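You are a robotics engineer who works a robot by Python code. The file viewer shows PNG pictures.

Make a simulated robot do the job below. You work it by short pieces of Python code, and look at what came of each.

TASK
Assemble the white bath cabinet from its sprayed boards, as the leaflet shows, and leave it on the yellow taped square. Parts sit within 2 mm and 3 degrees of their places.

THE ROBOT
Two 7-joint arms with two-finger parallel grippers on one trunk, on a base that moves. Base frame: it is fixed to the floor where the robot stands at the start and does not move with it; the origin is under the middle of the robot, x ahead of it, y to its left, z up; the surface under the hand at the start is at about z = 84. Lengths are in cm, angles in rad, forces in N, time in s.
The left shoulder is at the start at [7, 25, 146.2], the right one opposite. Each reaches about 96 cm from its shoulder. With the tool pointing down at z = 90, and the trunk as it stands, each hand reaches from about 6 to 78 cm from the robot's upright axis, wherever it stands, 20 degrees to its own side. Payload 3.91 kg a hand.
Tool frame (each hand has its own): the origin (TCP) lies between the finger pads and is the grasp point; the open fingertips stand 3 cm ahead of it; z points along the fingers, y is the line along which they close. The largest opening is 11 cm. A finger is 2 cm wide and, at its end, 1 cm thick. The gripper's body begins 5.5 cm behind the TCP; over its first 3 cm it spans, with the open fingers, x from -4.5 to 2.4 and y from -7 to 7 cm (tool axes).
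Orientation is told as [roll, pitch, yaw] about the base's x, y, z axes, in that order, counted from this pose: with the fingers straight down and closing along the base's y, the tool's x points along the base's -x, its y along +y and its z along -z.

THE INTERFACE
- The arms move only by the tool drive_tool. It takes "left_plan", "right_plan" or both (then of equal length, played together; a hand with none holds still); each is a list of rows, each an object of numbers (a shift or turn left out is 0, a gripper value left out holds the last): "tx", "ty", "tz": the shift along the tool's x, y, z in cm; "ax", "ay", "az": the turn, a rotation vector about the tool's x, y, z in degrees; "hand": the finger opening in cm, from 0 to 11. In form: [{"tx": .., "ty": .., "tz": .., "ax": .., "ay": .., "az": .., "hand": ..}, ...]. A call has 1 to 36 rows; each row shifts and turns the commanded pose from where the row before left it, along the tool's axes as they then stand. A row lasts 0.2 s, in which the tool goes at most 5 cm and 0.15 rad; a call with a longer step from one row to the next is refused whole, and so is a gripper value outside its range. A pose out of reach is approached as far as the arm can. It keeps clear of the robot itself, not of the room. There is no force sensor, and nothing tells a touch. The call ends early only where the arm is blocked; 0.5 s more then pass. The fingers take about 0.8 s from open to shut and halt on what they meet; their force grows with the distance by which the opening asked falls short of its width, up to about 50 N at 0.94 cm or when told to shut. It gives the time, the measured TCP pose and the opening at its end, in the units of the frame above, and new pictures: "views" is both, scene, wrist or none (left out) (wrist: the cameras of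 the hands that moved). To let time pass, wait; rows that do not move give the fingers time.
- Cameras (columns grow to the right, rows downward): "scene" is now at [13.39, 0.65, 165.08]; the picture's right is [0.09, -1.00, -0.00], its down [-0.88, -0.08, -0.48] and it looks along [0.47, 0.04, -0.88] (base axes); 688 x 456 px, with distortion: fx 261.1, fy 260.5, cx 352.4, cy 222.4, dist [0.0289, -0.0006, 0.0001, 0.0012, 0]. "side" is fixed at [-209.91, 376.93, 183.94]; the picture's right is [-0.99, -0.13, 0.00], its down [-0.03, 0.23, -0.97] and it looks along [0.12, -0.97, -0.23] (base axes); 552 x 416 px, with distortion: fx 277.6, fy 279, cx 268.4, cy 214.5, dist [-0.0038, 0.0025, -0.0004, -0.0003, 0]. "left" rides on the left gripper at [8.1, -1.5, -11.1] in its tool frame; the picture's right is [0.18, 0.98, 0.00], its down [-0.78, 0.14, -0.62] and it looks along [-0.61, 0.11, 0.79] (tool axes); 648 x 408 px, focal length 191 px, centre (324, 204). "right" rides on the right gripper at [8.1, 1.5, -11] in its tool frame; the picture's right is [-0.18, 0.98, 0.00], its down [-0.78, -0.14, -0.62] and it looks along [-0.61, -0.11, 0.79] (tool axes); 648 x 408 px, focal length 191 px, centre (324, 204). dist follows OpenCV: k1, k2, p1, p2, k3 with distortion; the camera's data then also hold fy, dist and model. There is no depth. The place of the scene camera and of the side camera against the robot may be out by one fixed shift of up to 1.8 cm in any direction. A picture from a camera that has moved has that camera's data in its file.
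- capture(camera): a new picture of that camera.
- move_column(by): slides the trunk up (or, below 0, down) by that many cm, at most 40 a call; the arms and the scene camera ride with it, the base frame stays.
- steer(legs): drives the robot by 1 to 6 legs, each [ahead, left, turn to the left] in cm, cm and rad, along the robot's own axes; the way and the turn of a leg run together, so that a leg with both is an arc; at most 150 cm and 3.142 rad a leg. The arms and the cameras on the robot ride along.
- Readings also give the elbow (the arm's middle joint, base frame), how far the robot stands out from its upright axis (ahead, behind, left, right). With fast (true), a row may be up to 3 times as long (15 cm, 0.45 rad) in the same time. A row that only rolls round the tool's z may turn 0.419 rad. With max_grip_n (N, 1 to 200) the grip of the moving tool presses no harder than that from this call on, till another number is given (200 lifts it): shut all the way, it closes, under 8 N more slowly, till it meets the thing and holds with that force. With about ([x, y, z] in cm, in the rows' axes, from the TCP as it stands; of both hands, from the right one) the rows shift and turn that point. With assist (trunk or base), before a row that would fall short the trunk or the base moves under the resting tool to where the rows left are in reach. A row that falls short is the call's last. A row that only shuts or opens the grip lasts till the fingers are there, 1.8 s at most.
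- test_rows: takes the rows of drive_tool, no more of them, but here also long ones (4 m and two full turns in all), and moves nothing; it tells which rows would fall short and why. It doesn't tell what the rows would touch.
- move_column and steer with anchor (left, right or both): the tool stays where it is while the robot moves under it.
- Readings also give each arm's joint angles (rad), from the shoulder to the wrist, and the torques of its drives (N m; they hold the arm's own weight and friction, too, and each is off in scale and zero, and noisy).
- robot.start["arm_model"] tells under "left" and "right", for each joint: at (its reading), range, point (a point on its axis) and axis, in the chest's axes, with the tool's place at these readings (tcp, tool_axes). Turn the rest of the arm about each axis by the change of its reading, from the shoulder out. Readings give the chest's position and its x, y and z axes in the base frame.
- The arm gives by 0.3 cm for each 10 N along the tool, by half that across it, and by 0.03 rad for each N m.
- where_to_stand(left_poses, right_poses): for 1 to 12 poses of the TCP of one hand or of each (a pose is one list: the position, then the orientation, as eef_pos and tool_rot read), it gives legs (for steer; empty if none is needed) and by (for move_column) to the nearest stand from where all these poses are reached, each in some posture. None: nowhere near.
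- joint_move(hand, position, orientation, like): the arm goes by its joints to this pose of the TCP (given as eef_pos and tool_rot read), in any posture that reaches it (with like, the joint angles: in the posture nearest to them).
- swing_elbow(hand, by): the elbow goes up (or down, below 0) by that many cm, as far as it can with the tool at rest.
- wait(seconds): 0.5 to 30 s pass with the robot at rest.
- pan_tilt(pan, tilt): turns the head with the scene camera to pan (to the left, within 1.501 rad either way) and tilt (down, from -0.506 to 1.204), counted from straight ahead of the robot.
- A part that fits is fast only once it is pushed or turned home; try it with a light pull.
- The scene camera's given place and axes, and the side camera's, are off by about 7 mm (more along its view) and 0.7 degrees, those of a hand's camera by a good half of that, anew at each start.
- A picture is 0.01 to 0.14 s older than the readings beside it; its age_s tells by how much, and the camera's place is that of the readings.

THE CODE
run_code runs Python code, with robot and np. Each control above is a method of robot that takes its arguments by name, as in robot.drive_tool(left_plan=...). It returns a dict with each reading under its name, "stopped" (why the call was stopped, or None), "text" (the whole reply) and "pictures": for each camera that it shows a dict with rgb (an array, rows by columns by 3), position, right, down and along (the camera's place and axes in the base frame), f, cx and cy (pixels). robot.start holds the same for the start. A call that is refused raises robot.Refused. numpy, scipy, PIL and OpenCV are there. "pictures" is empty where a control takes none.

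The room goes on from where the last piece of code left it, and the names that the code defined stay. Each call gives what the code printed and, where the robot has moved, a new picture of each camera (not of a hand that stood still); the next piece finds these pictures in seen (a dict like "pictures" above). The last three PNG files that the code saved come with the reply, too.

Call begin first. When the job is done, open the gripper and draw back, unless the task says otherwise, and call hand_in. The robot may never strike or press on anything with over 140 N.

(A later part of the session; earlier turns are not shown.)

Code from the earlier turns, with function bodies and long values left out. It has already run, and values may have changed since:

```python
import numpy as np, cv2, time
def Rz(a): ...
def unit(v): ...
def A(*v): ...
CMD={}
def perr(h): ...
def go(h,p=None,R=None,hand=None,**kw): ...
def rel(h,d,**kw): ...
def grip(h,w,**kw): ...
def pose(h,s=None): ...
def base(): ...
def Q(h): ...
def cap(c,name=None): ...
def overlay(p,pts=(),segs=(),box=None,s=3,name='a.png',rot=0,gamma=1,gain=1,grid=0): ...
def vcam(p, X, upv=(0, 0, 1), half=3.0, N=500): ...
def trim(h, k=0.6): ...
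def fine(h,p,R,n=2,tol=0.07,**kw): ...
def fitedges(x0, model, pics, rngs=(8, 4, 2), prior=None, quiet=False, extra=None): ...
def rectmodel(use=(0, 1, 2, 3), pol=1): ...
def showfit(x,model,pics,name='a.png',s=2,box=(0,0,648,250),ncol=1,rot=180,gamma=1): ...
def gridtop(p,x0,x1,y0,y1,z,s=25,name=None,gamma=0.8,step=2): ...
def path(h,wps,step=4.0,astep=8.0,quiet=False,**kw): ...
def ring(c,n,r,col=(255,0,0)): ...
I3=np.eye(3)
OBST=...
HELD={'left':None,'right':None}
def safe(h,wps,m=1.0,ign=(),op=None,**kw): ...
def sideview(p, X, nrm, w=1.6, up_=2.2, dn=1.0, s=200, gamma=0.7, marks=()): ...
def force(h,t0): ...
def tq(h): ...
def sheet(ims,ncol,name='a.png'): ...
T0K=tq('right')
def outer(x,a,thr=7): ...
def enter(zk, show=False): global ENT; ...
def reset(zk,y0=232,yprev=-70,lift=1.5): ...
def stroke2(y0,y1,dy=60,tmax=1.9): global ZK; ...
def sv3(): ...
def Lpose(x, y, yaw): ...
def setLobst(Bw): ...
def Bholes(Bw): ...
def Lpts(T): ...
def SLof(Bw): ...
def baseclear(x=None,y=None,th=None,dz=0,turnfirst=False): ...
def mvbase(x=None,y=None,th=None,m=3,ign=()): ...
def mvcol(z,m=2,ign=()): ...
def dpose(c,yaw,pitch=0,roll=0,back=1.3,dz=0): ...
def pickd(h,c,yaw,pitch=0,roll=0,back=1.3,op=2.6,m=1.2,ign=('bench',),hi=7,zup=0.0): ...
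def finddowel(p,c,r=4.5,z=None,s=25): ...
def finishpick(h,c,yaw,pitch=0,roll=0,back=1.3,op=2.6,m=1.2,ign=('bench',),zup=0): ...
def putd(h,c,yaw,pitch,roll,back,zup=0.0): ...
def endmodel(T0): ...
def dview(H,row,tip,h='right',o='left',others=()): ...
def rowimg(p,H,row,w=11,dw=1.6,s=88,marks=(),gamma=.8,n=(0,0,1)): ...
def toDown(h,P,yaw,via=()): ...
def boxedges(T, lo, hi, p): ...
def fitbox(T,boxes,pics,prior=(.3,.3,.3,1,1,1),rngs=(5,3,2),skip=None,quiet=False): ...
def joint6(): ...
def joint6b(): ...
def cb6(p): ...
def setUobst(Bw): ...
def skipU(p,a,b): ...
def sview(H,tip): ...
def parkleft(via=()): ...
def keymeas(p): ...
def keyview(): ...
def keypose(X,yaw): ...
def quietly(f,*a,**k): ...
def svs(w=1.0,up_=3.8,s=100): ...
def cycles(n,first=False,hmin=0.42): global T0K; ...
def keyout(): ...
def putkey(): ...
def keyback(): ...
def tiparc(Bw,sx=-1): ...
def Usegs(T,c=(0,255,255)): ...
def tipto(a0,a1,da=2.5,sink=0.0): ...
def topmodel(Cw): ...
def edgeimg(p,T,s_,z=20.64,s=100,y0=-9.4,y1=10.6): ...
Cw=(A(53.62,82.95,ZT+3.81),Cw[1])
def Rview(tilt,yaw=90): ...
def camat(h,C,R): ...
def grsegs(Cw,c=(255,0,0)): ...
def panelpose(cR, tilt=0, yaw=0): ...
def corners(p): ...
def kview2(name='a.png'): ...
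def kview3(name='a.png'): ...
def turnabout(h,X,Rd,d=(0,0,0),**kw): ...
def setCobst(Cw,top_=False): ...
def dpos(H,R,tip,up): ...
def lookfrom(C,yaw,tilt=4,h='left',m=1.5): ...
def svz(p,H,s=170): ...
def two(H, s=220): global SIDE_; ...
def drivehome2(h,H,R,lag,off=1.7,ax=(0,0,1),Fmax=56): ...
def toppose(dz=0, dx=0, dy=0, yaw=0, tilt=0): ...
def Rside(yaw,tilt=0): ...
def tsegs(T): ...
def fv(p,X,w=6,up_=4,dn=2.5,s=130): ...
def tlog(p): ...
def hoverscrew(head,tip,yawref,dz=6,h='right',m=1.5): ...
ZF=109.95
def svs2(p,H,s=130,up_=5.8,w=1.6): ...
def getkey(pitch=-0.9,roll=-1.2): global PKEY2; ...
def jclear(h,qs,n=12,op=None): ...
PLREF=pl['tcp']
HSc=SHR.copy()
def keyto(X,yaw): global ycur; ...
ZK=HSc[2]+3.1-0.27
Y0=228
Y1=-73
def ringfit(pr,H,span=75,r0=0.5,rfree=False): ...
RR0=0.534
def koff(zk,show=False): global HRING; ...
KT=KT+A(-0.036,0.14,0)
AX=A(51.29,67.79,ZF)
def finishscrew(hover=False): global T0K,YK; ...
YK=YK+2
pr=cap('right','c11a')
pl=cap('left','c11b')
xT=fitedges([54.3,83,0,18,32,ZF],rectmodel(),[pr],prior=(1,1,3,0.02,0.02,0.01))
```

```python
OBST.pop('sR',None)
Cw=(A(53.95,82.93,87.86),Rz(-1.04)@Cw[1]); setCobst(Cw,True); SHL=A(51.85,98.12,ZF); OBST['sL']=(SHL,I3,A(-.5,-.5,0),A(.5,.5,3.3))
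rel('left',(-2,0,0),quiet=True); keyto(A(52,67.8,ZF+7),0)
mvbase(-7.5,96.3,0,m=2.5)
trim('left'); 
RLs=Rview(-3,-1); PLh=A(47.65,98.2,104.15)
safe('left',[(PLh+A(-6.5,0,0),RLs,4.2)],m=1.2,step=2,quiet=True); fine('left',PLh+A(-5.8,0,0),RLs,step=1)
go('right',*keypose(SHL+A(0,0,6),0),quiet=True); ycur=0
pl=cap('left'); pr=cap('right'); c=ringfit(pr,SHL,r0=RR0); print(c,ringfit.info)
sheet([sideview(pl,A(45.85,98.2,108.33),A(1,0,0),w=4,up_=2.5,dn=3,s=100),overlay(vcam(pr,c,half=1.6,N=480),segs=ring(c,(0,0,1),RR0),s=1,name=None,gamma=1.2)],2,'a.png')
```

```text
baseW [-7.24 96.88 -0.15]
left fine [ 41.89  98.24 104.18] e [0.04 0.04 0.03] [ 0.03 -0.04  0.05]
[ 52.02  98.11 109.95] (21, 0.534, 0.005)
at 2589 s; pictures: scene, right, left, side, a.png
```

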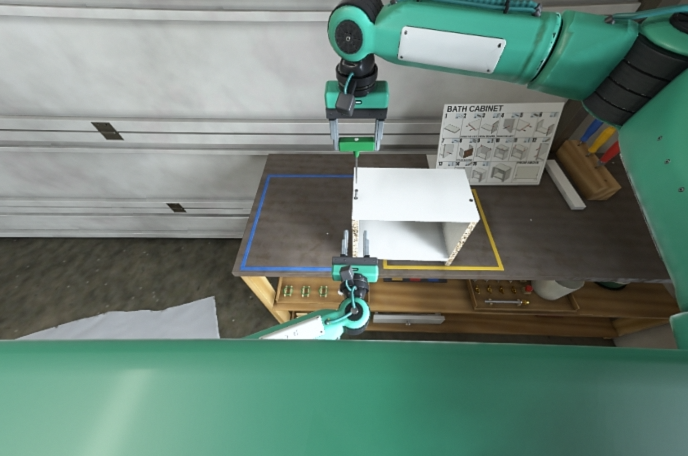

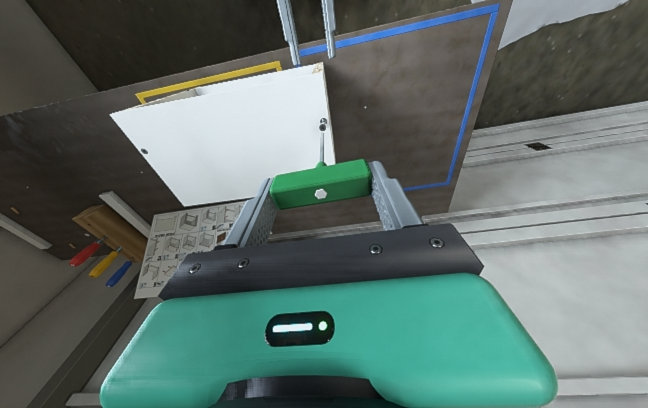

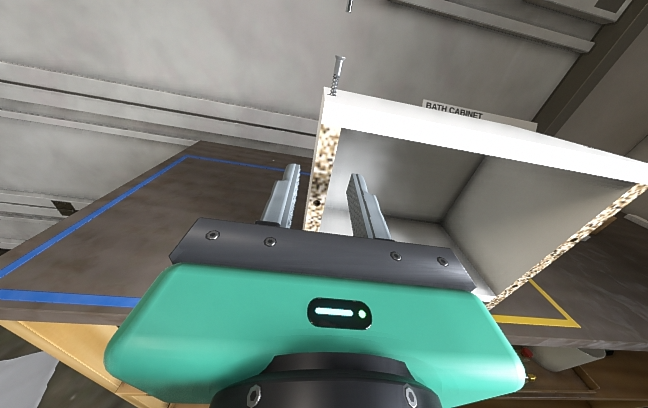

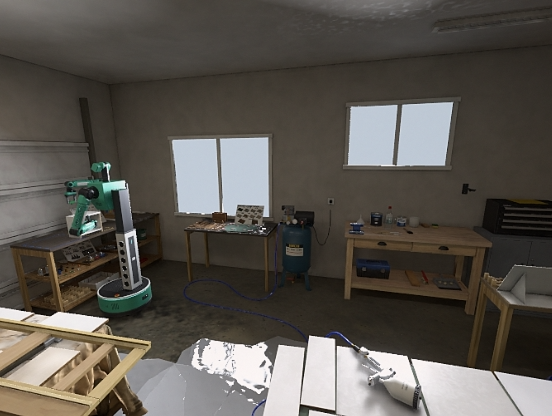

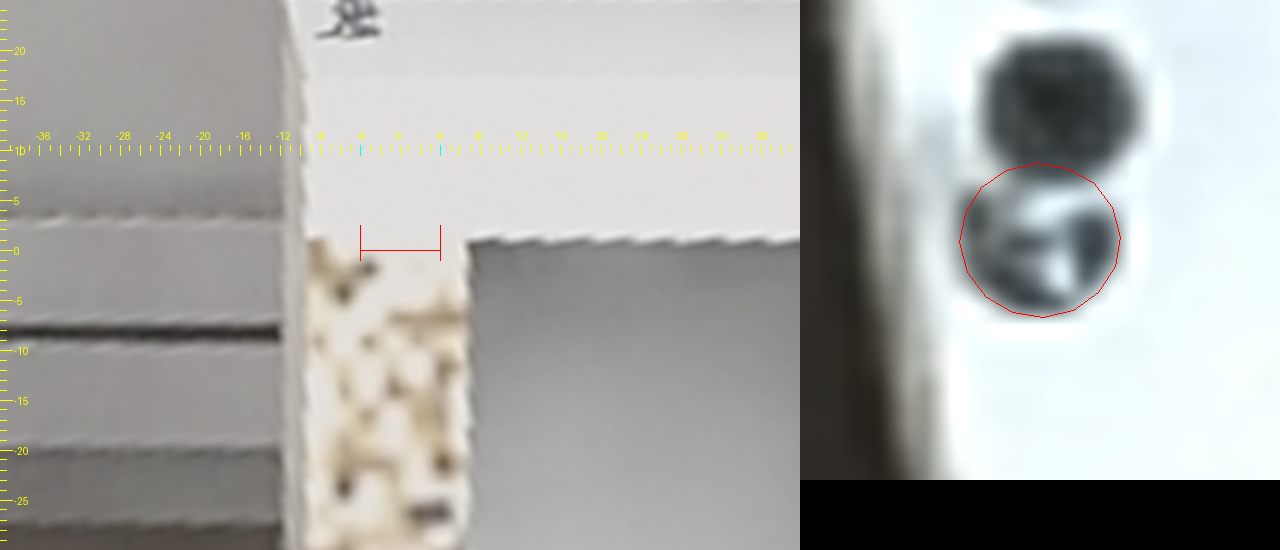

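```python
RLs=Rview(-3,-1.2); PLh=A(47.8,98.27,104.15)
fine('left',PLh,RLs,step=1.2); grip('left',2.2); grip('left',0)
pl=cap('left'); PLREF=pl['tcp']; print(PLREF[0],perr('left'))
SHL=A(52.0,98.15,ZF); HSc=SHL.copy(); HSR=SHL.copy()
KC=[]; ims=[]; Xc_=SHL+A(0,0,3.75)
keyto(Xc_+A(0,0,1),-60); keyto(Xc_,-60)
for yw in(-60,30,120,210):
    keyto(Xc_,yw); ims.append(keyview())
AX=A(52.0,98.1,ZF); ZK=HSc[2]+3.1-0.27
keyto(A(AX[0],AX[1],ZK+0.62),Y0); print(Q('right'))
d=koff(ZK,True); sheet(ims,4,'b.png'); sheet(koff.ims+[svs(1.2,4,110)],3,'a.png')
```

```text
left fine [ 47.77  98.28 104.18] e [-0.03  0.01  0.03] [ 0.01 -0.02 -0.14]
left opening 2.19
left opening 1.59
[ 47.75  98.31 104.18] (array([-0.03,  0.05, -0.03]), array([-0.02,  0.15,  0.05]))
j7 2.33 tip e,row,z [ 0.01 -0.03  3.61]
j7 0.76 tip e,row,z [-0.02 -0.15  3.54]
j7 -0.83 tip e,row,z [-0.04 -0.09  3.66]
j7 -2.40 tip e,row,z [-0.07 -0.13  3.68]
[ 1.6   0.25 -1.52  1.51  1.61 -1.66 -2.72]
  ring [51.94 98.13] (21, 0.534, 0.007) -> off [-0.04 -0.09] tipz 0.24
at 2604 s; pictures: scene, right, left, side, b.png, a.png
```

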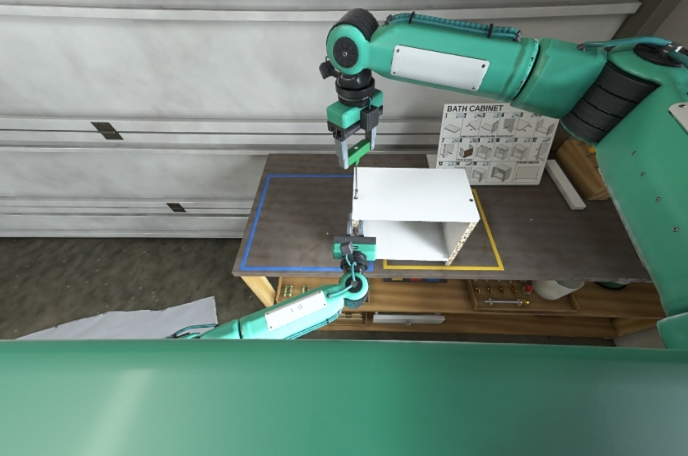

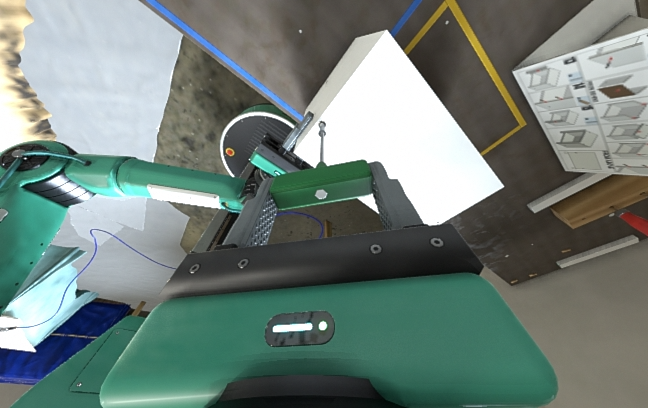

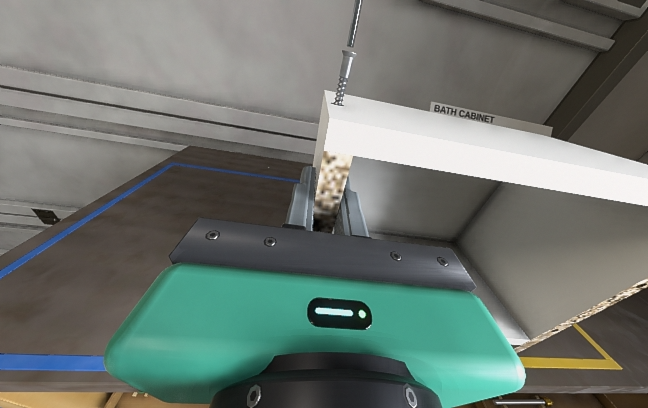

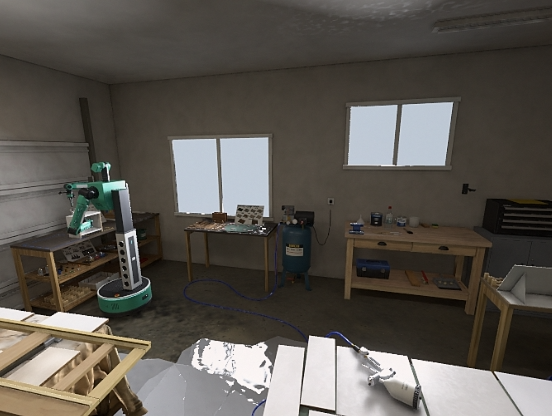

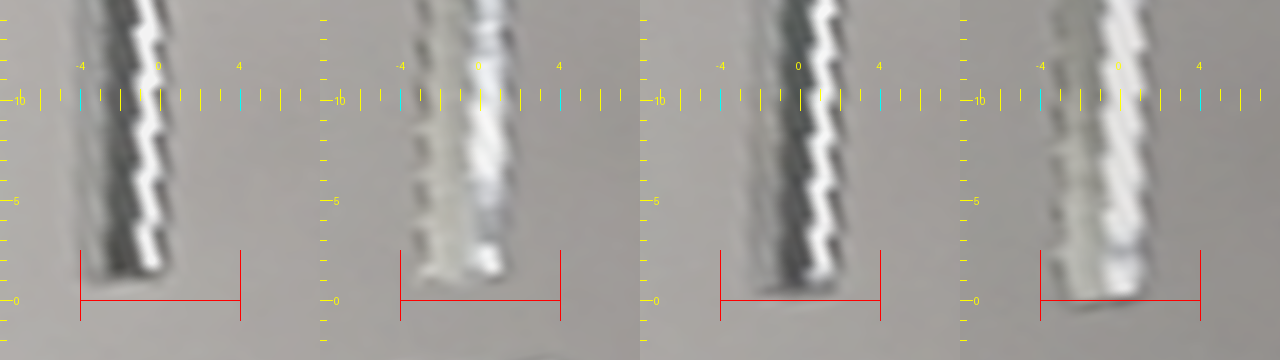

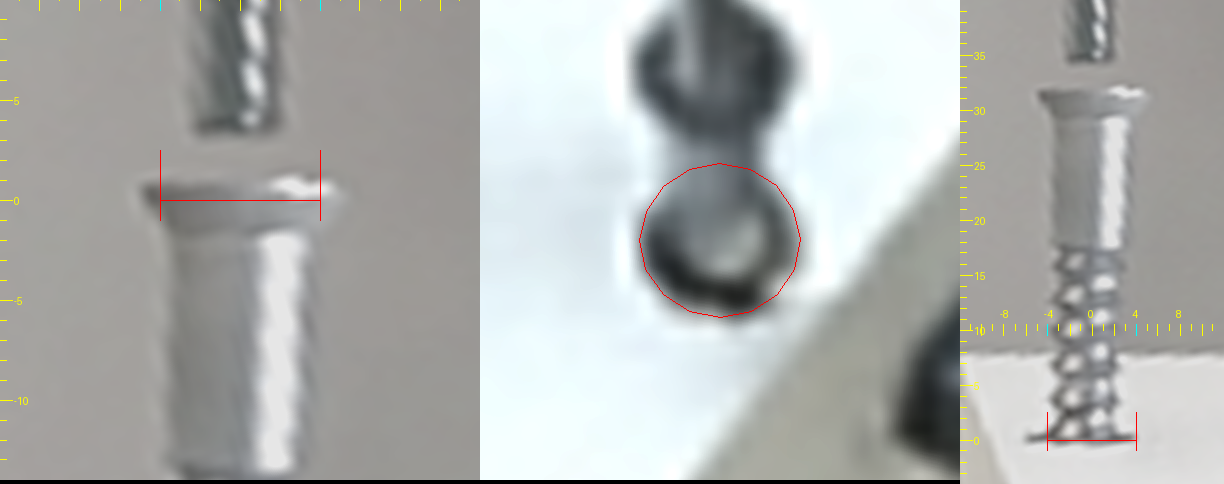

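```python
KT=KT+A(0.06,0.035,-0.05); KAX=unit(KT-A(0,0,1.0)); print(KT)
KB0=A(-0.02,-0.04,0); KB=KB0+A(-0.05,-0.09,0)
AX=A(51.92,98.08,ZF); ZK=HSc[2]+3.15-0.27
go('right',*keypose(A(AX[0],AX[1],ZK+0.55),Y0),quiet=True)
cycles(1,first=True)
quietly(reset,ZK,Y0,Y1); KB=KB0; d=koff(ZK,True); sheet(koff.ims+[svs(1.2,4,110)],3,'a.png')
```

```text
[ 0.5   0.01 13.65]
2 ) -> off [-0.02 -0.03] tipz 0.15 | in  tip e,row,z [0.09 0.   3.01] lag 0.55 aerr [
    end tip e,row,z [-0.05 -0.02  2.65] lag 0.44 aerr [ 0.34 -0.64  0.86] t7 0.19 F [  1.   3. -14.] j7 2.55 sank 0.23
  ring [51.95 98.16] (21, 0.534, 0.006) -> off [-0.06 -0.13] tipz 0.38
at 2619 s; pictures: scene, side, a.png
```

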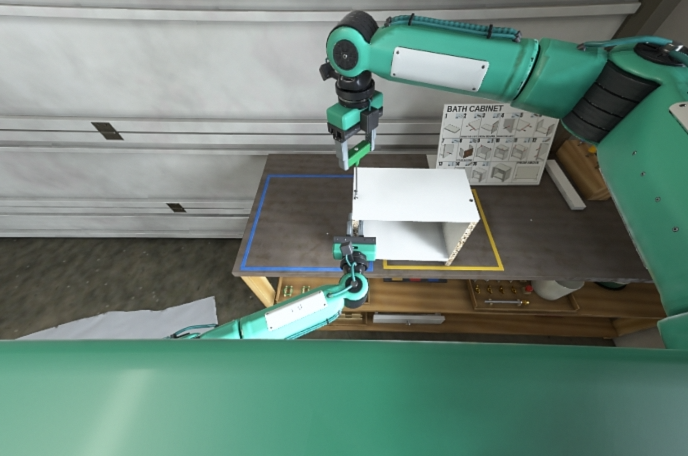

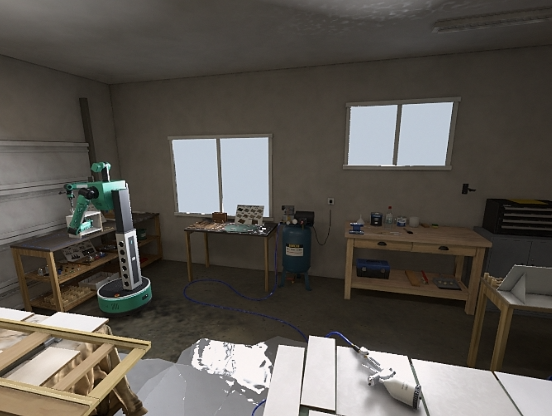

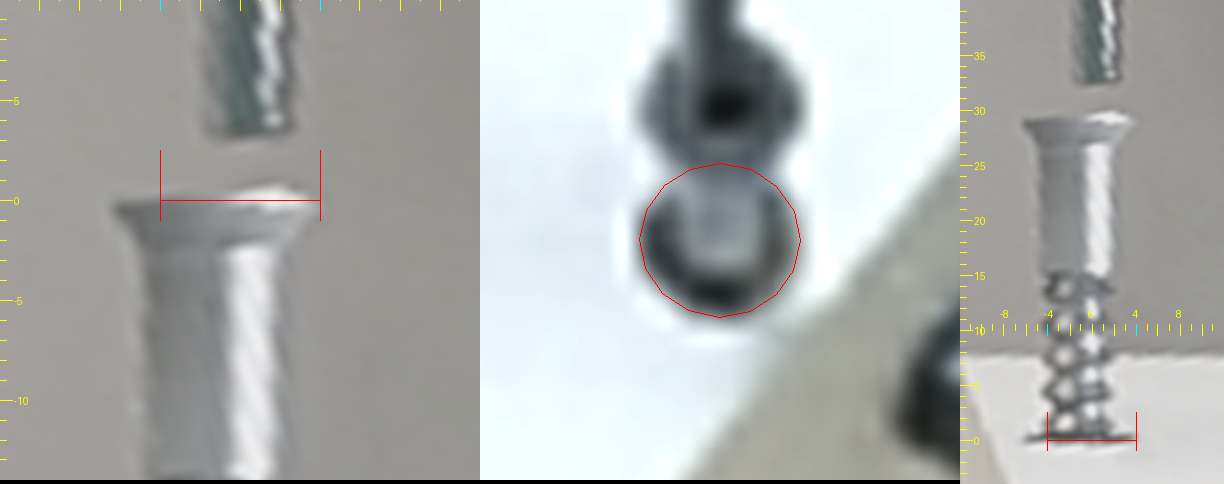

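```python
KB=KB0+A(0.03,0.03,0); AX=A(51.97,98.16,ZF)
cycles(5,first=True)
```

```text
5 ) -> off [ 0.01 -0.01] tipz 0.20 | in  tip e,row,z [-0.16  0.02  2.61] lag 0.38 aer
    end tip e,row,z [0.07 0.07 2.43] lag 0.45 aerr [ 0.06 -0.72  0.8 ] t7 0.26 F [  1.   3. -13.] j7 2.55 sank 0.23
3 ) -> off [-0.01  0.03] tipz 0.15 | in  tip e,row,z [-0.01  0.02  2.46] lag 0.45 aer
    end tip e,row,z [-0.05  0.    2.13] lag 0.37 aerr [-0.19 -0.5   0.9 ] t7 0.44 F [ -2.   1. -12.] j7 2.55 sank 0.30
4 .015) -> off [ 0. -0.] tipz 0.16 | in  tip e,row,z [0.04 0.03 2.12] lag 0.41 aerr [
    end tip e,row,z [-0.04  0.1   1.88] lag 0.42 aerr [ 0.21 -0.62  0.97] t7 0.45 F [  2.   0. -10.] j7 2.55 sank 0.25
5 08) -> off [0.01 0.04] tipz 0.18 | in  tip e,row,z [-0.01 -0.02  1.88] lag 0.43 aer
    end tip e,row,z [-0.07  0.12  1.63] lag 0.42 aerr [ 0.08 -0.6   1.2 ] t7 0.42 F [ -1.   1. -15.] j7 2.54 sank 0.25
5 ) -> off [-0.08 -0.01] tipz 0.18 | in  tip e,row,z [-0.06 -0.    1.72] lag 0.51 aer
    end tip e,row,z [-0.02  0.04  1.43] lag 0.47 aerr [-0.15 -0.25  1.12] t7 0.61 F [  0.  -0. -15.] j7 2.54 sank 0.20
at 2694 s; pictures: scene, right, side, a.png
```

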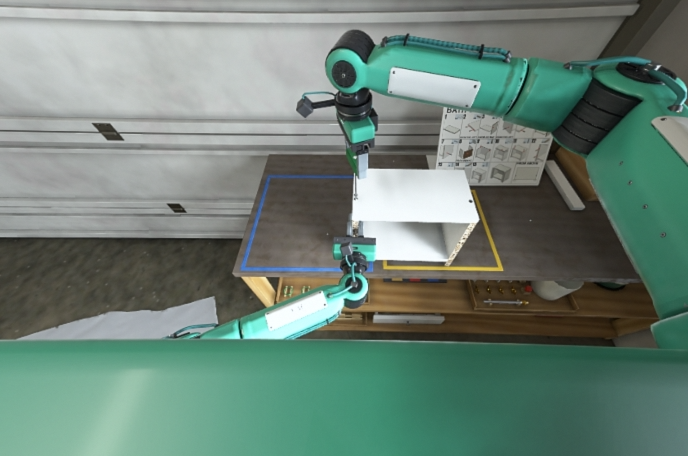

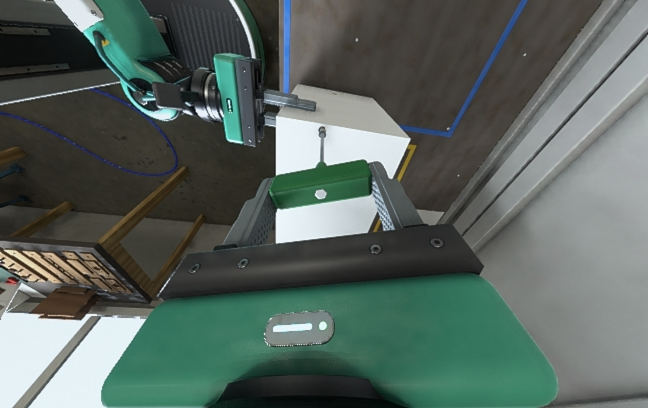

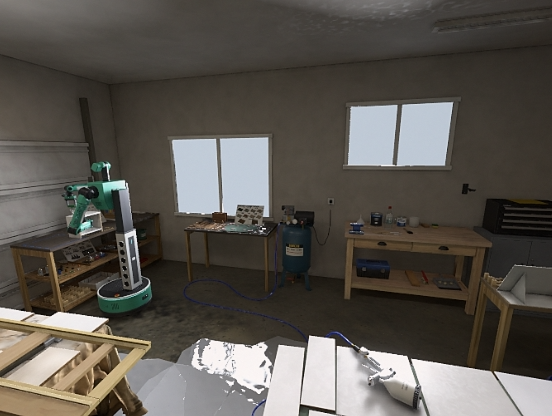

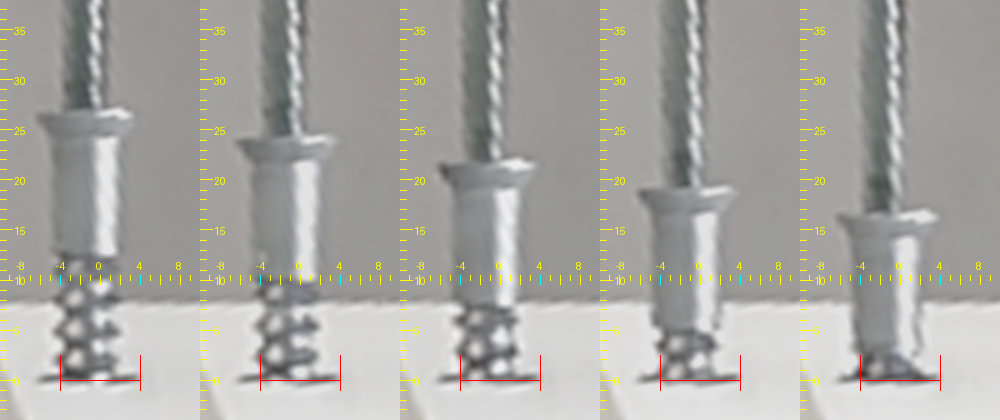

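```python
cycles(5); print(ZK+0.27-HSc[2])
```

```text
5 01) -> off [0.02 0.04] tipz 0.15 | in  tip e,row,z [ 0.02 -0.02  1.31] lag 0.31 aer
    end tip e,row,z [0.02 0.01 1.15] lag 0.39 aerr [-0.13 -0.31  1.7 ] t7 0.67 F [ -1.  -2. -13.] j7 2.53 sank 0.28
3 05) -> off [0.03 0.02] tipz 0.12 | in  tip e,row,z [-0.07  0.01  1.13] lag 0.40 aer
    end tip e,row,z [-0.06  0.07  0.92] lag 0.44 aerr [-0.02 -0.27  1.87] t7 0.80 F [  0.  -1. -12.] j7 2.53 sank 0.23
5 ) -> off [-0.03  0.02] tipz 0.11 | in  tip e,row,z [-0.03 -0.06  0.94] lag 0.44 aer
    end tip e,row,z [0.05 0.12 0.64] lag 0.39 aerr [-0.14 -0.25  1.7 ] t7 0.83 F [ -1.  -1. -12.] j7 2.53 sank 0.28
5 04) -> off [0.03 0.02] tipz 0.20 | in  tip e,row,z [0.01 0.05 0.61] lag 0.39 aerr [
    end tip e,row,z [0.02 0.05 0.37] lag 0.40 aerr [-0.04 -0.58  2.  ] t7 0.80 F [  0.   2. -13.] j7 2.53 sank 0.27
3 07) -> off [0.   0.02] tipz 0.18 | in  tip e,row,z [0.02 0.02 0.46] lag 0.51 aerr [
    end tip e,row,z [0.06 0.08 0.13] lag 0.43 aerr [-0.42 -0.34  1.98] t7 0.96 F [ -0.   1. -12.] j7 2.52 sank 0.24
0.3986690297405602
at 2773 s; pictures: scene, right, side, a.png
```

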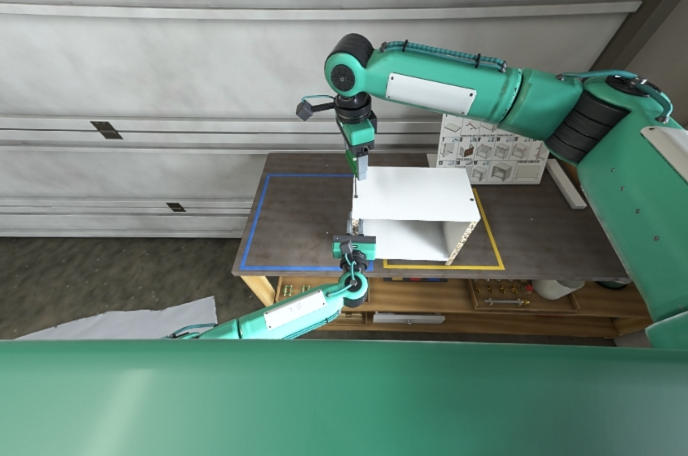

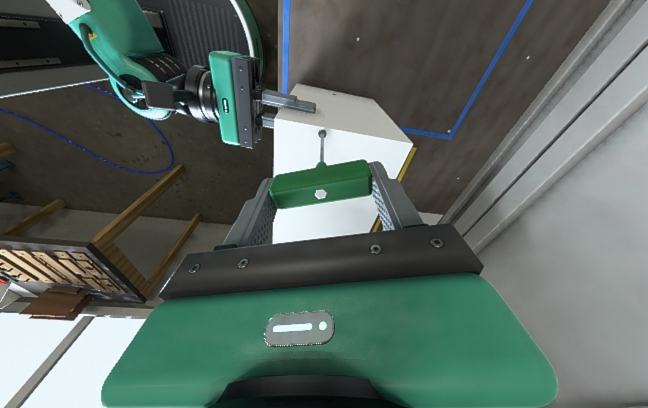

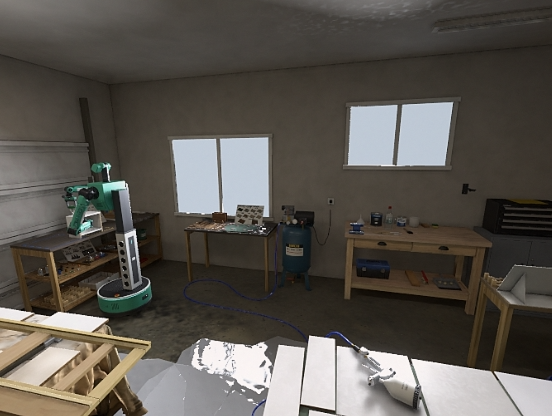

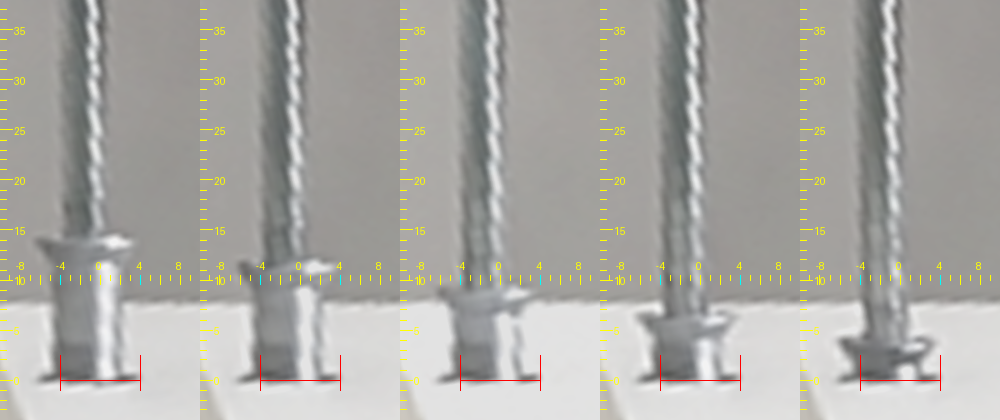

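```python
def finishscrew(hover=False):
    global T0K,YK
    ims=[]; done=False
    for st in range(3):
        if not(hover and st==0): quietly(reset,ZK,Y0,Y1)
        T0K=tq('right'); ok=quietly(enter,ZK)
        if not ok: print(quietly.txt); return None
        y=Y0
        while y>Y1+0.1:
            t=tq('right')[6]-T0K[6]; h=ZK+0.27-HSc[2]
            dy=3 if t>1.33 else (50 if (h>0.2 and st==0) else (16 if (st==0 or y>140) else 10))
            y=quietly(stroke2,y,max(Y1,y-dy),dy=dy); t=tq('right')[6]-T0K[6]; print('%d:%.2f(h%.2f)'%(y,t,ZK+0.27-HSc[2]),end=' ')
            if t>1.93: done=True; break
        print(); ims.append(svs(1.2,0.9,200)); YK=y
        if done or ZK+0.27-HSc[2]<-0.15: break
    sheet(ims,3); return done
print(finishscrew())
```

```text
178:1.02(h0.32) 128:1.05(h0.31) 78:1.01(h0.31) 28:1.05(h0.18) 12:0.88(h0.15) -4:1.04(h0.17) -20:0.96(h0.06) -36:1.05(h0.13) -52:1.12(h0.20) -68:1.11(h0.13) -73:1.06(h0.27) 
212:0.90(h0.10) 196:1.00(h0.12) 180:1.09(h0.11) 164:0.92(h0.13) 148:1.12(h0.06) 132:1.02(h0.09) 122:1.10(h0.12) 112:1.12(h0.05) 102:1.15(h0.06) 92:0.96(h0.09) 82:1.11(h0.00) 72:1.08(h0.04) 62:1.20(h-0.02) 52:1.70(h-0.07) 49:1.89(h-0.02) 46:2.05(h0.06) 
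True
at 2814 s; pictures: scene, right, side, a.png
```

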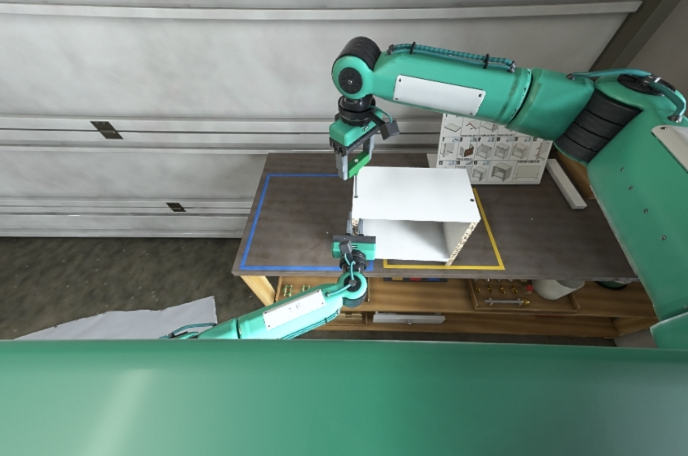

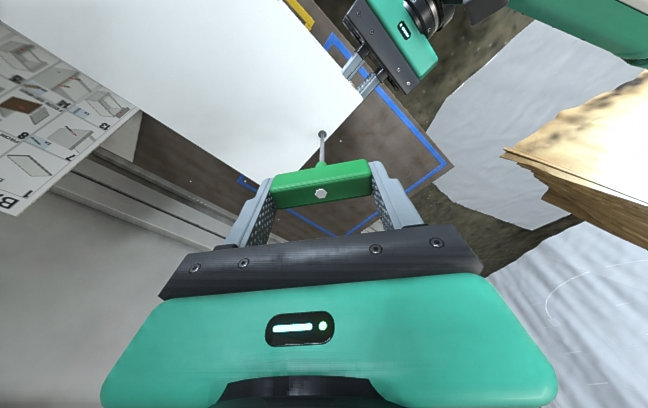

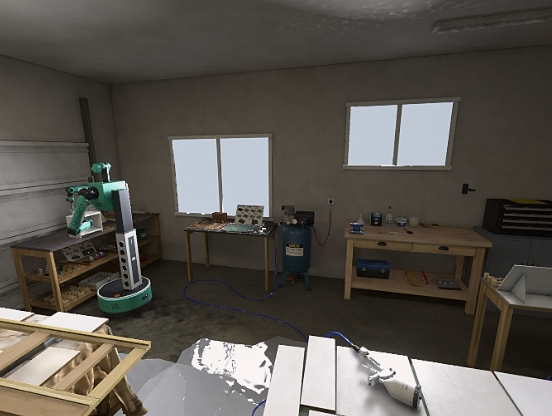

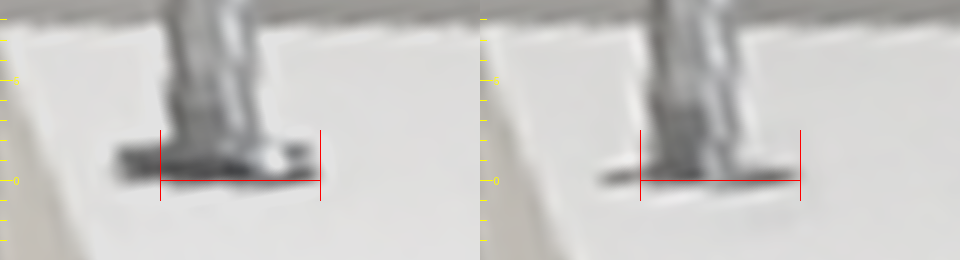

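```python
keyout(); OBST.pop('sL',None)
ycur=YK+6; keyto(A(52,90,ZF+7),0)
pl=cap('left'); print(perr('left'),pl['tcp'][0]-PLREF[0])
t0=tq('left')
for k in range(4):
    rel('left',(-0.55,3.0,0),step=0.6,quiet=True); print(force('left',t0),perr('left'))
pr=cap('right')
```

```text
(array([-0.06,  0.03,  0.  ]), array([-0.05, -0.02, -0.46])) [ 0.06 -0.01  0.01]
[-3.58  9.55 -0.29] (array([ 0.02, -0.44,  0.08]), array([-0.09,  0.04, -0.69]))
[-6.32 13.94  2.65] (array([ 0.06, -0.33,  0.06]), array([-0.05,  0.03, -0.69]))
[-9.72 15.8   1.41] (array([ 0.02, -0.31,  0.04]), array([-0.09, -0.02, -0.64]))
[-10.49  17.39   5.23] (array([ 0.09, -0.03,  0.01]), array([-0.09, -0.02, -0.64]))
at 2825 s; pictures: scene, right, left, side
```

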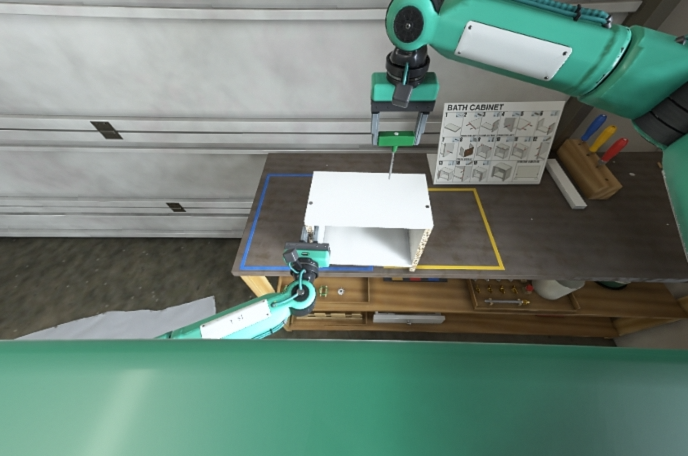

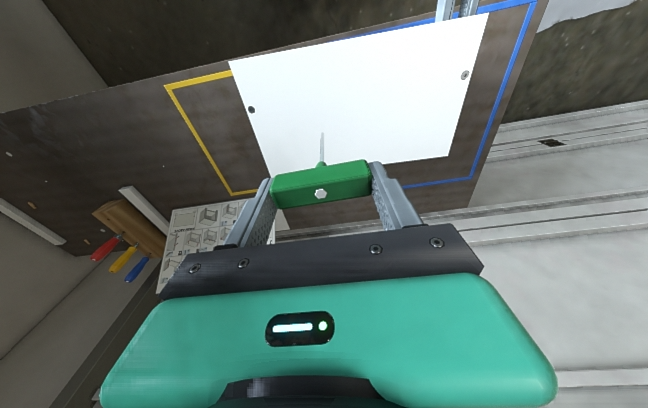

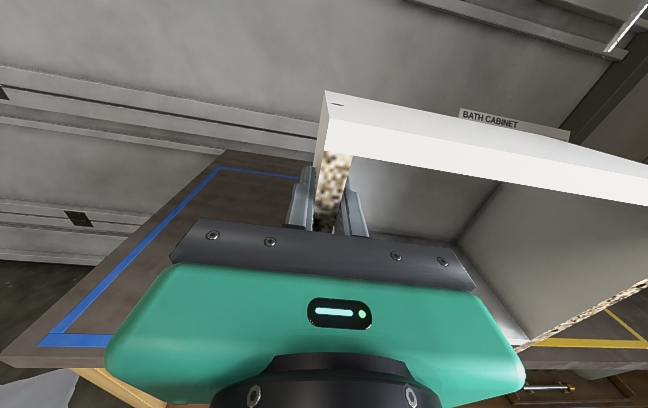

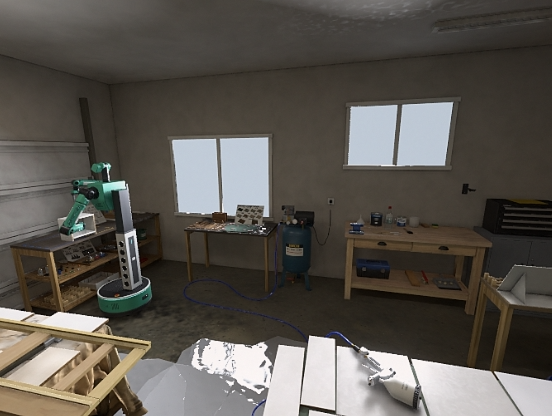

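```python
import inspect
import types
out=[]
for k,v in list(globals().items()):
    if isinstance(v,types.FunctionType):
        try: out.append(k+str(inspect.signature(v)).replace(' ','')[:110])
        except Exception as e: out.append(k+'?')
s='; '.join(out); print(len(s)); print(s[:5900])
```

```text
6047
up(p,box=None,s=3,name='a.png',rot=0,gain=1,grid=0,gamma=1); rpy2R(r); R2rpy(R); rv(v); Rx(a); Ry(a); Rz(a); unit(v); A(*v); Rzy(z,y); Rzx(z,x); camK(p); camR(p); ray(p,uv); onz(p,uv,z); onplane(p,uv,pt,n); proj(p,X); tri(obs); z4(u,v); upd(r); pose(h,s=None); sync(h=None); mkrows(p0,R0_,wps,step=4.0,astep=8.0,n=None); perr(h); rep(h); path(h,wps,step=4.0,astep=8.0,quiet=False,**kw); go(h,p=None,R=None,hand=None,**kw); rel(h,d,**kw); grip(h,w,**kw); test(h,wps,start=None); jm(h,p,R,like=None); cap(c,name=None); rect(p,o,ex,ey,w,h,s=30,name=None,interp=2); lpose(a,b,d=17.0); col(by,anchor=None); steer(legs,anchor=None); panel(a,b,a0,b0,w=7.4,h=9.2,s=75); norm(im,g=1.0); Spose(s,h); top(p,x0,x1,y0,y1,z=84,s=20,name=None); campose(h,target,dist,zdir,xhint=None,yhint=None,off=8); base(); elbow(h); Q(h); toW(p,c); recorr(q); setcam(q,P,R); chestT(s=None); _rod(a,t); fk(h,q,ch=None); jac(h,q,ch=None); ik(h,p,R,q0=None,ch=None,it=60,marg=0.03,center=0.0); margin(h,q); chest_at(x,y,th=0,z=None); iks(h,p,R,ch=None,n=12,seed=0,show=True); gobase(x,y,th=0,anchor=None); handpts(h,op=11); minz(h,p,R,op=11); _on(M); viewpose(h,X,R,uv,dist); trace(h,wps,q0=None,p0=None,ch=None,marg=0.03); okrows(h,wps); calib_run(h,N,seed,yaw0); sheet(ims,ncol,name='a.png'); least_squares(fun,x0,jac='2-point',bounds=(-inf,inf),method='trf',ftol=1e-08,xtol=1e-08,gtol=1e-08,x_scale=None,loss='linea; occl(h,uv,m=0); patch(p,c,r=2.0,s=20,z=84); vis(p,c,r=1.6); m(x,p); srcpose(p,src); fit(src,intr=False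); fuse(p); settcp(p,P,R); overlay(p,pts=(),segs=(),box=None,s=3,name='a.png',rot=0,gamma=1,gain=1,grid=0); boxsegs(P,R,lo,hi,col=(0,255,255)); vcam(p,X,upv=(0,0,1),half=3.0,N=500); gview(p,Pg,Rg,plane,name=None); trim(h,k=0.6); fine(h,p,R,n=2,tol=0.07,**kw); sgo(h,p,R,hand=None,zmin=85,**kw); look(h,X,R,dist=20,uv=(324,90),name=None,zmin=88); D(yaw=0,pitch=0,roll=0); map_coordinates(input,coordinates,output=None,order=3,mode='constant',cval=0.0,prefilter=True); gaussian_filter(input,sigma,order=0,output=None,mode='reflect',cval=0.0,truncate=4.0,*,radius=None,axes=None); gray(p); gripmask(p); fproj(p,X); edgepts(p,a,b,rng=4,inside=None,n=None,ming=2.5,pol=0); fitedges(x0,model,pics,rngs=(8,4,2),prior=None,quiet=False,extra=None); rectmodel(use=(0,1,2,3),pol=1); showfit(x,model,pics,name='a.png',s=2,box=(0,0,648,250),ncol=1,rot=180,gamma=1); gridtop(p,x0,x1,y0,y1,z,s=25,name=None,gamma=0.8,step=2); old(p,c); faceimg(p,o,ex_,ey_,w,h,s=70,m=0.6,gamma=0.7,name=None); blob(p,X,r=0.7,n=(0,0,1),dark=True,ex_=None,s=40); tq(h); f(h,pts,R,seed,n=12); best(h,P,R,ch,seeds); rf(x,y,z); RR(R); colto(z,anchor=None); wallcheck(h,poses); swing(h,by); jshow(h,qs,n=6); jpath(h,qs,n=3,zmin=90); jwps(h,q1,n=10); em(x,p); Bsegs(P,R,c=(0,255,255)); inW(p,T); finddowel(p,c,r=4.5,z=None,s=25); nearang(a,ref,per=180); pickdowel(h,c,yawref,back=1.3,op=2.6,zg=None,tilt=0); cyl(a,b,r,p,col=(0,255,255)); tw(p,v); ring(c,n,r,col=(255,0,0)); boxpts(T,lo,hi,d=2.0); handcloud(h,op); armcloud(h,p,R,q,op=None,ch=None); boxdist(X,B); clear(h,wps,op=None,show=True,q0=None,p0=None,ch=None,other=True); safe(h,wps,m=1.0,ign=(),op=None,**kw); jplan(h,P,R,seed,n=12); yawpath(h,P,y0,y1,pitch=0); dsegs(pr,p,tip=array([-2.8,0.,2.6])); holes(P,R,end=-1); tbmodel(x,p); sideview(p,X,nrm,w=1.6,up_=2.2,dn=1.0,s=200,gamma=0.7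,marks=()); rowoff(pr,pl,a0,others,tip); force(h,t0); oplan(h,pts,R,seed,n=12); press(h,d,n,stepcm,Fmax,ref=None,stop=None,cb=None,show=True); refitTB(pl); drivehome(h,H,R,lag,ax=(0,0,1),Fmax=56); Ssegs(P,R,c=(0,255,255)); toolfor(P,R,T); frontview(p,X,e,w=9,up_=3,dn=2,s=85,marks=(),gamma=0.8); jview(tag); cb(p); Lmodel(T0,edges); setL(); pickscrew(h,head,tip,yawref,off=1.5); standL(x,y); fitL(pl,pr=None,edgesR=[((-16,-8.4,-3.82),(-16,-8.4,20.62)),((-16,9.6,-3.82),(-16,9.6,20.62)),((-16,-8.4,20.62),(-; sv(p=None); rollto(h,ang,stepdeg=20,dz=0); keyview(); keypose(X,yaw); kview(H=None,half=1.6); turnkey(y0,y1,z0,z1,n=None,AXp=None); kstat(tag=''); sv2(); reenter(zk,y0=232,yprev=-70); stroke(y0=232,y1=-70); wiggle(zk,y0,r=0.24,lag=0.12,n=24); g1(input,sigma,axis=-1,order=0,output=None,mode='reflect',cval=0.0,truncate=4.0,*,radius=None); lprof(pl,z0,z1,w=0.9,s=100); outer(x,a,thr=7); rprof(pr,X,h0,h1,half=1.2,N=240); koff(zk,show=False); enter(zk,show=False); reset(zk,y0=232,yprev=-70,lift=1.5); stroke2(y0,y1,dy=60,tmax=1.9); sv3(); keyback(); Lpose(x,y,yaw); setLobst(Bw); Bholes(Bw); Lpts(T); SLof(Bw); baseclear(x=None,y=None,th=None,dz=0,turnfirst=False); mvbase(x=None,y=None,th=None,m=3,ign=()); mvcol(z,m=2,ign=()); dpose(c,yaw,pitch=0,roll=0,back=1.3,dz=0); pickd(h,c,yaw,pitch=0,roll=0,back=1.3,op=2.6,m=1.2,ign=('bench',),hi=7,zup=0.0); finishpick(h,c,yaw,pitch=0,roll=0,back=1.3,op=2.6,m=1.2,ign=('bench',),zup=0); putd(h,c,yaw,pitch,roll,back,zup=0.0); endmodel(T0); dview(H,row,tip,h='right',o='left',others=()); rowimg(p,H,row,w=11,dw=1.6,s=88,marks=(),gamma=0.8,n=(0,0,1)); toDown(h,P,yaw,via=()); boxedges(T,lo,hi,p); fitbox(T,boxes,pics,prior=(0.3,0.3,0.3,1,1,1),rngs=(5,3,2),skip=None,quiet=False); joint6(); joint6b(); cb6(p); setUobst(Bw); skipU(p,a,b); sview(H,tip);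 parkleft(via=()); keymeas(p); getkey(pitch=-0.9,roll=-1.2); quietly(f,*a,**k); svs(w=1.0,up_=3.8,s=100); cycles(n,first=False,hmin=0.42); finishscrew(hover=False); keyout(); putkey(); tiparc(Bw,sx=-1); arc(a); Usegs(T,c=(0,255,255)); tipto(a0,a1,da=2.5,sink=0.0); setCobst(Cw,top_=False); topmodel(Cw); edgeimg(p,T,s_,z=20.64,s=100,y0=-9.4,y1=10.6); Rview(tilt,yaw=90); camat(h,C,R); grsegs(Cw,c=(255,0,0)); panelpose(cR,tilt=0,yaw=0); corners(p); kview2(name='a.png'); kview3(name='a.png'); turnabout(h,X,Rd,d=(0,0,0),**kw); _setCobst0(Cw); dpos(H,R,tip,up); lookfrom(C,yaw,tilt=4,h='left',m=1.5); svz(p,H,s=170); two(H,s=220); drivehome2(h,H,R,lag,off=1.7,ax=(0,0,1),Fmax=56); toppose(dz=0,dx=0,dy=0,yaw=0,tilt=0); Rside(yaw,tilt=0); tsegs(T); fv(p,X,w=6,up_=4,dn=2.5,s=130); tlog(p); hoverscrew(head
at 2825 s; pictures: none, as the robot has not moved
```

```python
print(base(), pose('left')[0].round(2), Q('left').round(2), pose('right')[0].round(2))
print(CMD['left'])
grip('left',4.2)
P,R=pose('left')
r=path('left',[(P+A(-7,0,0),R)])
print(pose('left')[0].round(2),Q('left').round(2))
print(list(OBST.keys()) if isinstance(OBST,dict) else OBST)
```

```text
[-7.23 96.86 -0.15] [ 45.69 110.24 104.16] [ 0.23  0.6  -1.11  1.88 -1.23 -1.06 -1.4 ] [ 51.9   90.03 130.58]
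(array([ 45.6 , 110.27, 104.15]), array([[-0.05, -0.02,  1.  ],
       [ 0.  , -1.  , -0.02],
       [ 1.  ,  0.  ,  0.05]]))
left opening 4.18
left pos [ 38.65 110.48 104.11] err [ 0.04  0.09 -0.19] aerr [0.02 0.06 0.06] open 4.18 q [ 0.12  0.64 -1.16  1.99 -1.32 -1.17 -1.41] elb [  5. 144. 110.]
[ 38.65 110.48 104.11] [ 0.12  0.64 -1.16  1.99 -1.32 -1.17 -1.41]
['bench', 'wall', 'rear', 'block', 'tools', 'leaf', 'leaf2', 'B', 'SL', 'SR', 'BK', 'st1', 'st2', 'TOP']
at 2827 s; pictures: scene, left, side
```

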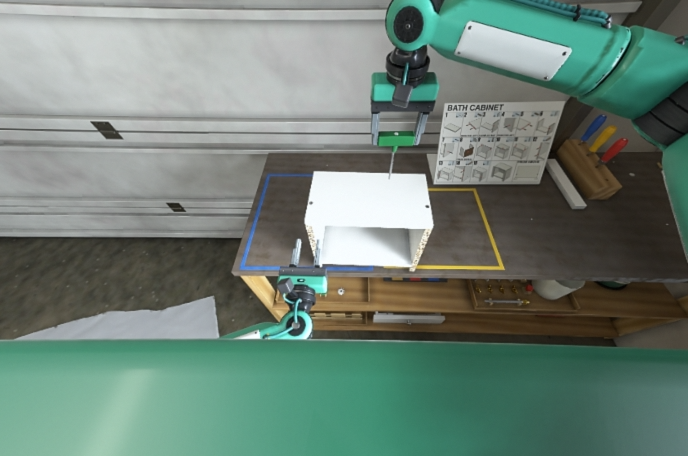

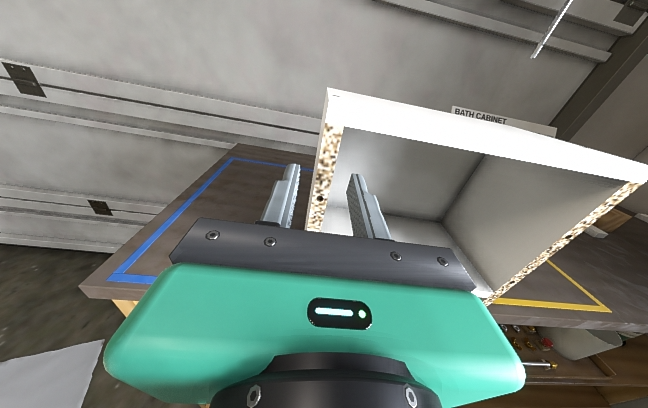

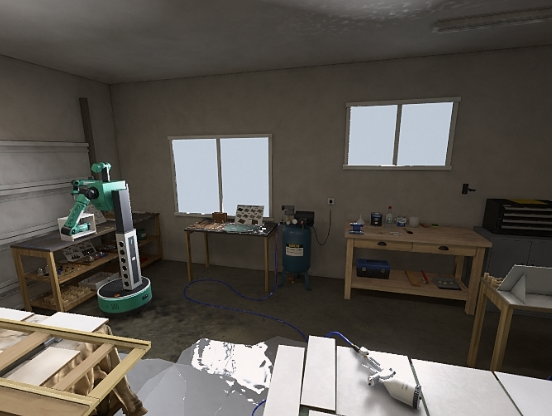

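```python
pr=cap('right')
print(type(Cw),Cw)
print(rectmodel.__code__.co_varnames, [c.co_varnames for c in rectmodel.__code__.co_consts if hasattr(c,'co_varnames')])
im=gridtop(pr,38,66,74,116,109.95,s=25,name='a.png')
for k in OBST: print(k,[np.round(a,1).tolist() if not isinstance(a,tuple) else a for a in OBST[k]])
print(HELD.keys())
```

```text
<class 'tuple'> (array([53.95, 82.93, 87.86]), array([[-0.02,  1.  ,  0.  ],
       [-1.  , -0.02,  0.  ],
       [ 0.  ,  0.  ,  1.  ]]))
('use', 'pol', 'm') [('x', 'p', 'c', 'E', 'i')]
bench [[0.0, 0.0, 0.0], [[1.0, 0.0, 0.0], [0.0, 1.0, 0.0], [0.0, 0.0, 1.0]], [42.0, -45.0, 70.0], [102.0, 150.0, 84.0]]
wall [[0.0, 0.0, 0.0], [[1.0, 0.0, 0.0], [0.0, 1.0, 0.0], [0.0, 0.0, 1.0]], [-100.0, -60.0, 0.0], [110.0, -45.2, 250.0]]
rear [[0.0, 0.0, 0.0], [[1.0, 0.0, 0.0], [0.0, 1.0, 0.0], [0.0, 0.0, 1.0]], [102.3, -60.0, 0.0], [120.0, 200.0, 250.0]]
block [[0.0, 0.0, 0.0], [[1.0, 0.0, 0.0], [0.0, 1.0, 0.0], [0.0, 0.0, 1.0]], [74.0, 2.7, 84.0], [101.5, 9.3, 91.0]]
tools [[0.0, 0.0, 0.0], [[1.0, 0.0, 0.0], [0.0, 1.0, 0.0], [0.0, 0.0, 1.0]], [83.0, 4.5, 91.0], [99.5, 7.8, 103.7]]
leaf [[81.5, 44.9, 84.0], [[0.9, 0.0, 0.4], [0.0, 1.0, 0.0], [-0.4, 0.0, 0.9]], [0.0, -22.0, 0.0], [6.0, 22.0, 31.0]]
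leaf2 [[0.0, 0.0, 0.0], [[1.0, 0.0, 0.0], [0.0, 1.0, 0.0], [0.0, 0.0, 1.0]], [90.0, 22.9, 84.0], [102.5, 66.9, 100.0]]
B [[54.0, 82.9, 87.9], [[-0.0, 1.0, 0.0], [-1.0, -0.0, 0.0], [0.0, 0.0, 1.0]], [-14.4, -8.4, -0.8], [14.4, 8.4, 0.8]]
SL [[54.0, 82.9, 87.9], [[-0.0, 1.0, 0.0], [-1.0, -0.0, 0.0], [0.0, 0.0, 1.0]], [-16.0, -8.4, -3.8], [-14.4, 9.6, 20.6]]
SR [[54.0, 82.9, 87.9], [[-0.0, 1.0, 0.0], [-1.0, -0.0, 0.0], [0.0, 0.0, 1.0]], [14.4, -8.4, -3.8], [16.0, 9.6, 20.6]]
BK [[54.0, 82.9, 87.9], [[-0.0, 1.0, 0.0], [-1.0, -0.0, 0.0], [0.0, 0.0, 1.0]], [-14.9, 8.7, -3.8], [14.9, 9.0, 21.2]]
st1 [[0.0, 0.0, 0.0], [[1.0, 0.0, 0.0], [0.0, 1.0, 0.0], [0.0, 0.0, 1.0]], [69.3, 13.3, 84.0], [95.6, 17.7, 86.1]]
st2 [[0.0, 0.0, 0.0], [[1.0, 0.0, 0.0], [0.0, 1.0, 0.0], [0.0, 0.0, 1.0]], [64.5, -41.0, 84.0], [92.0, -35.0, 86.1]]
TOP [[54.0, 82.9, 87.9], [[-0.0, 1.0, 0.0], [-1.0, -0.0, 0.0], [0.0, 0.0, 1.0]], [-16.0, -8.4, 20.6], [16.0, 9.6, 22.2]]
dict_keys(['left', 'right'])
at 2827 s; pictures: a.png
```

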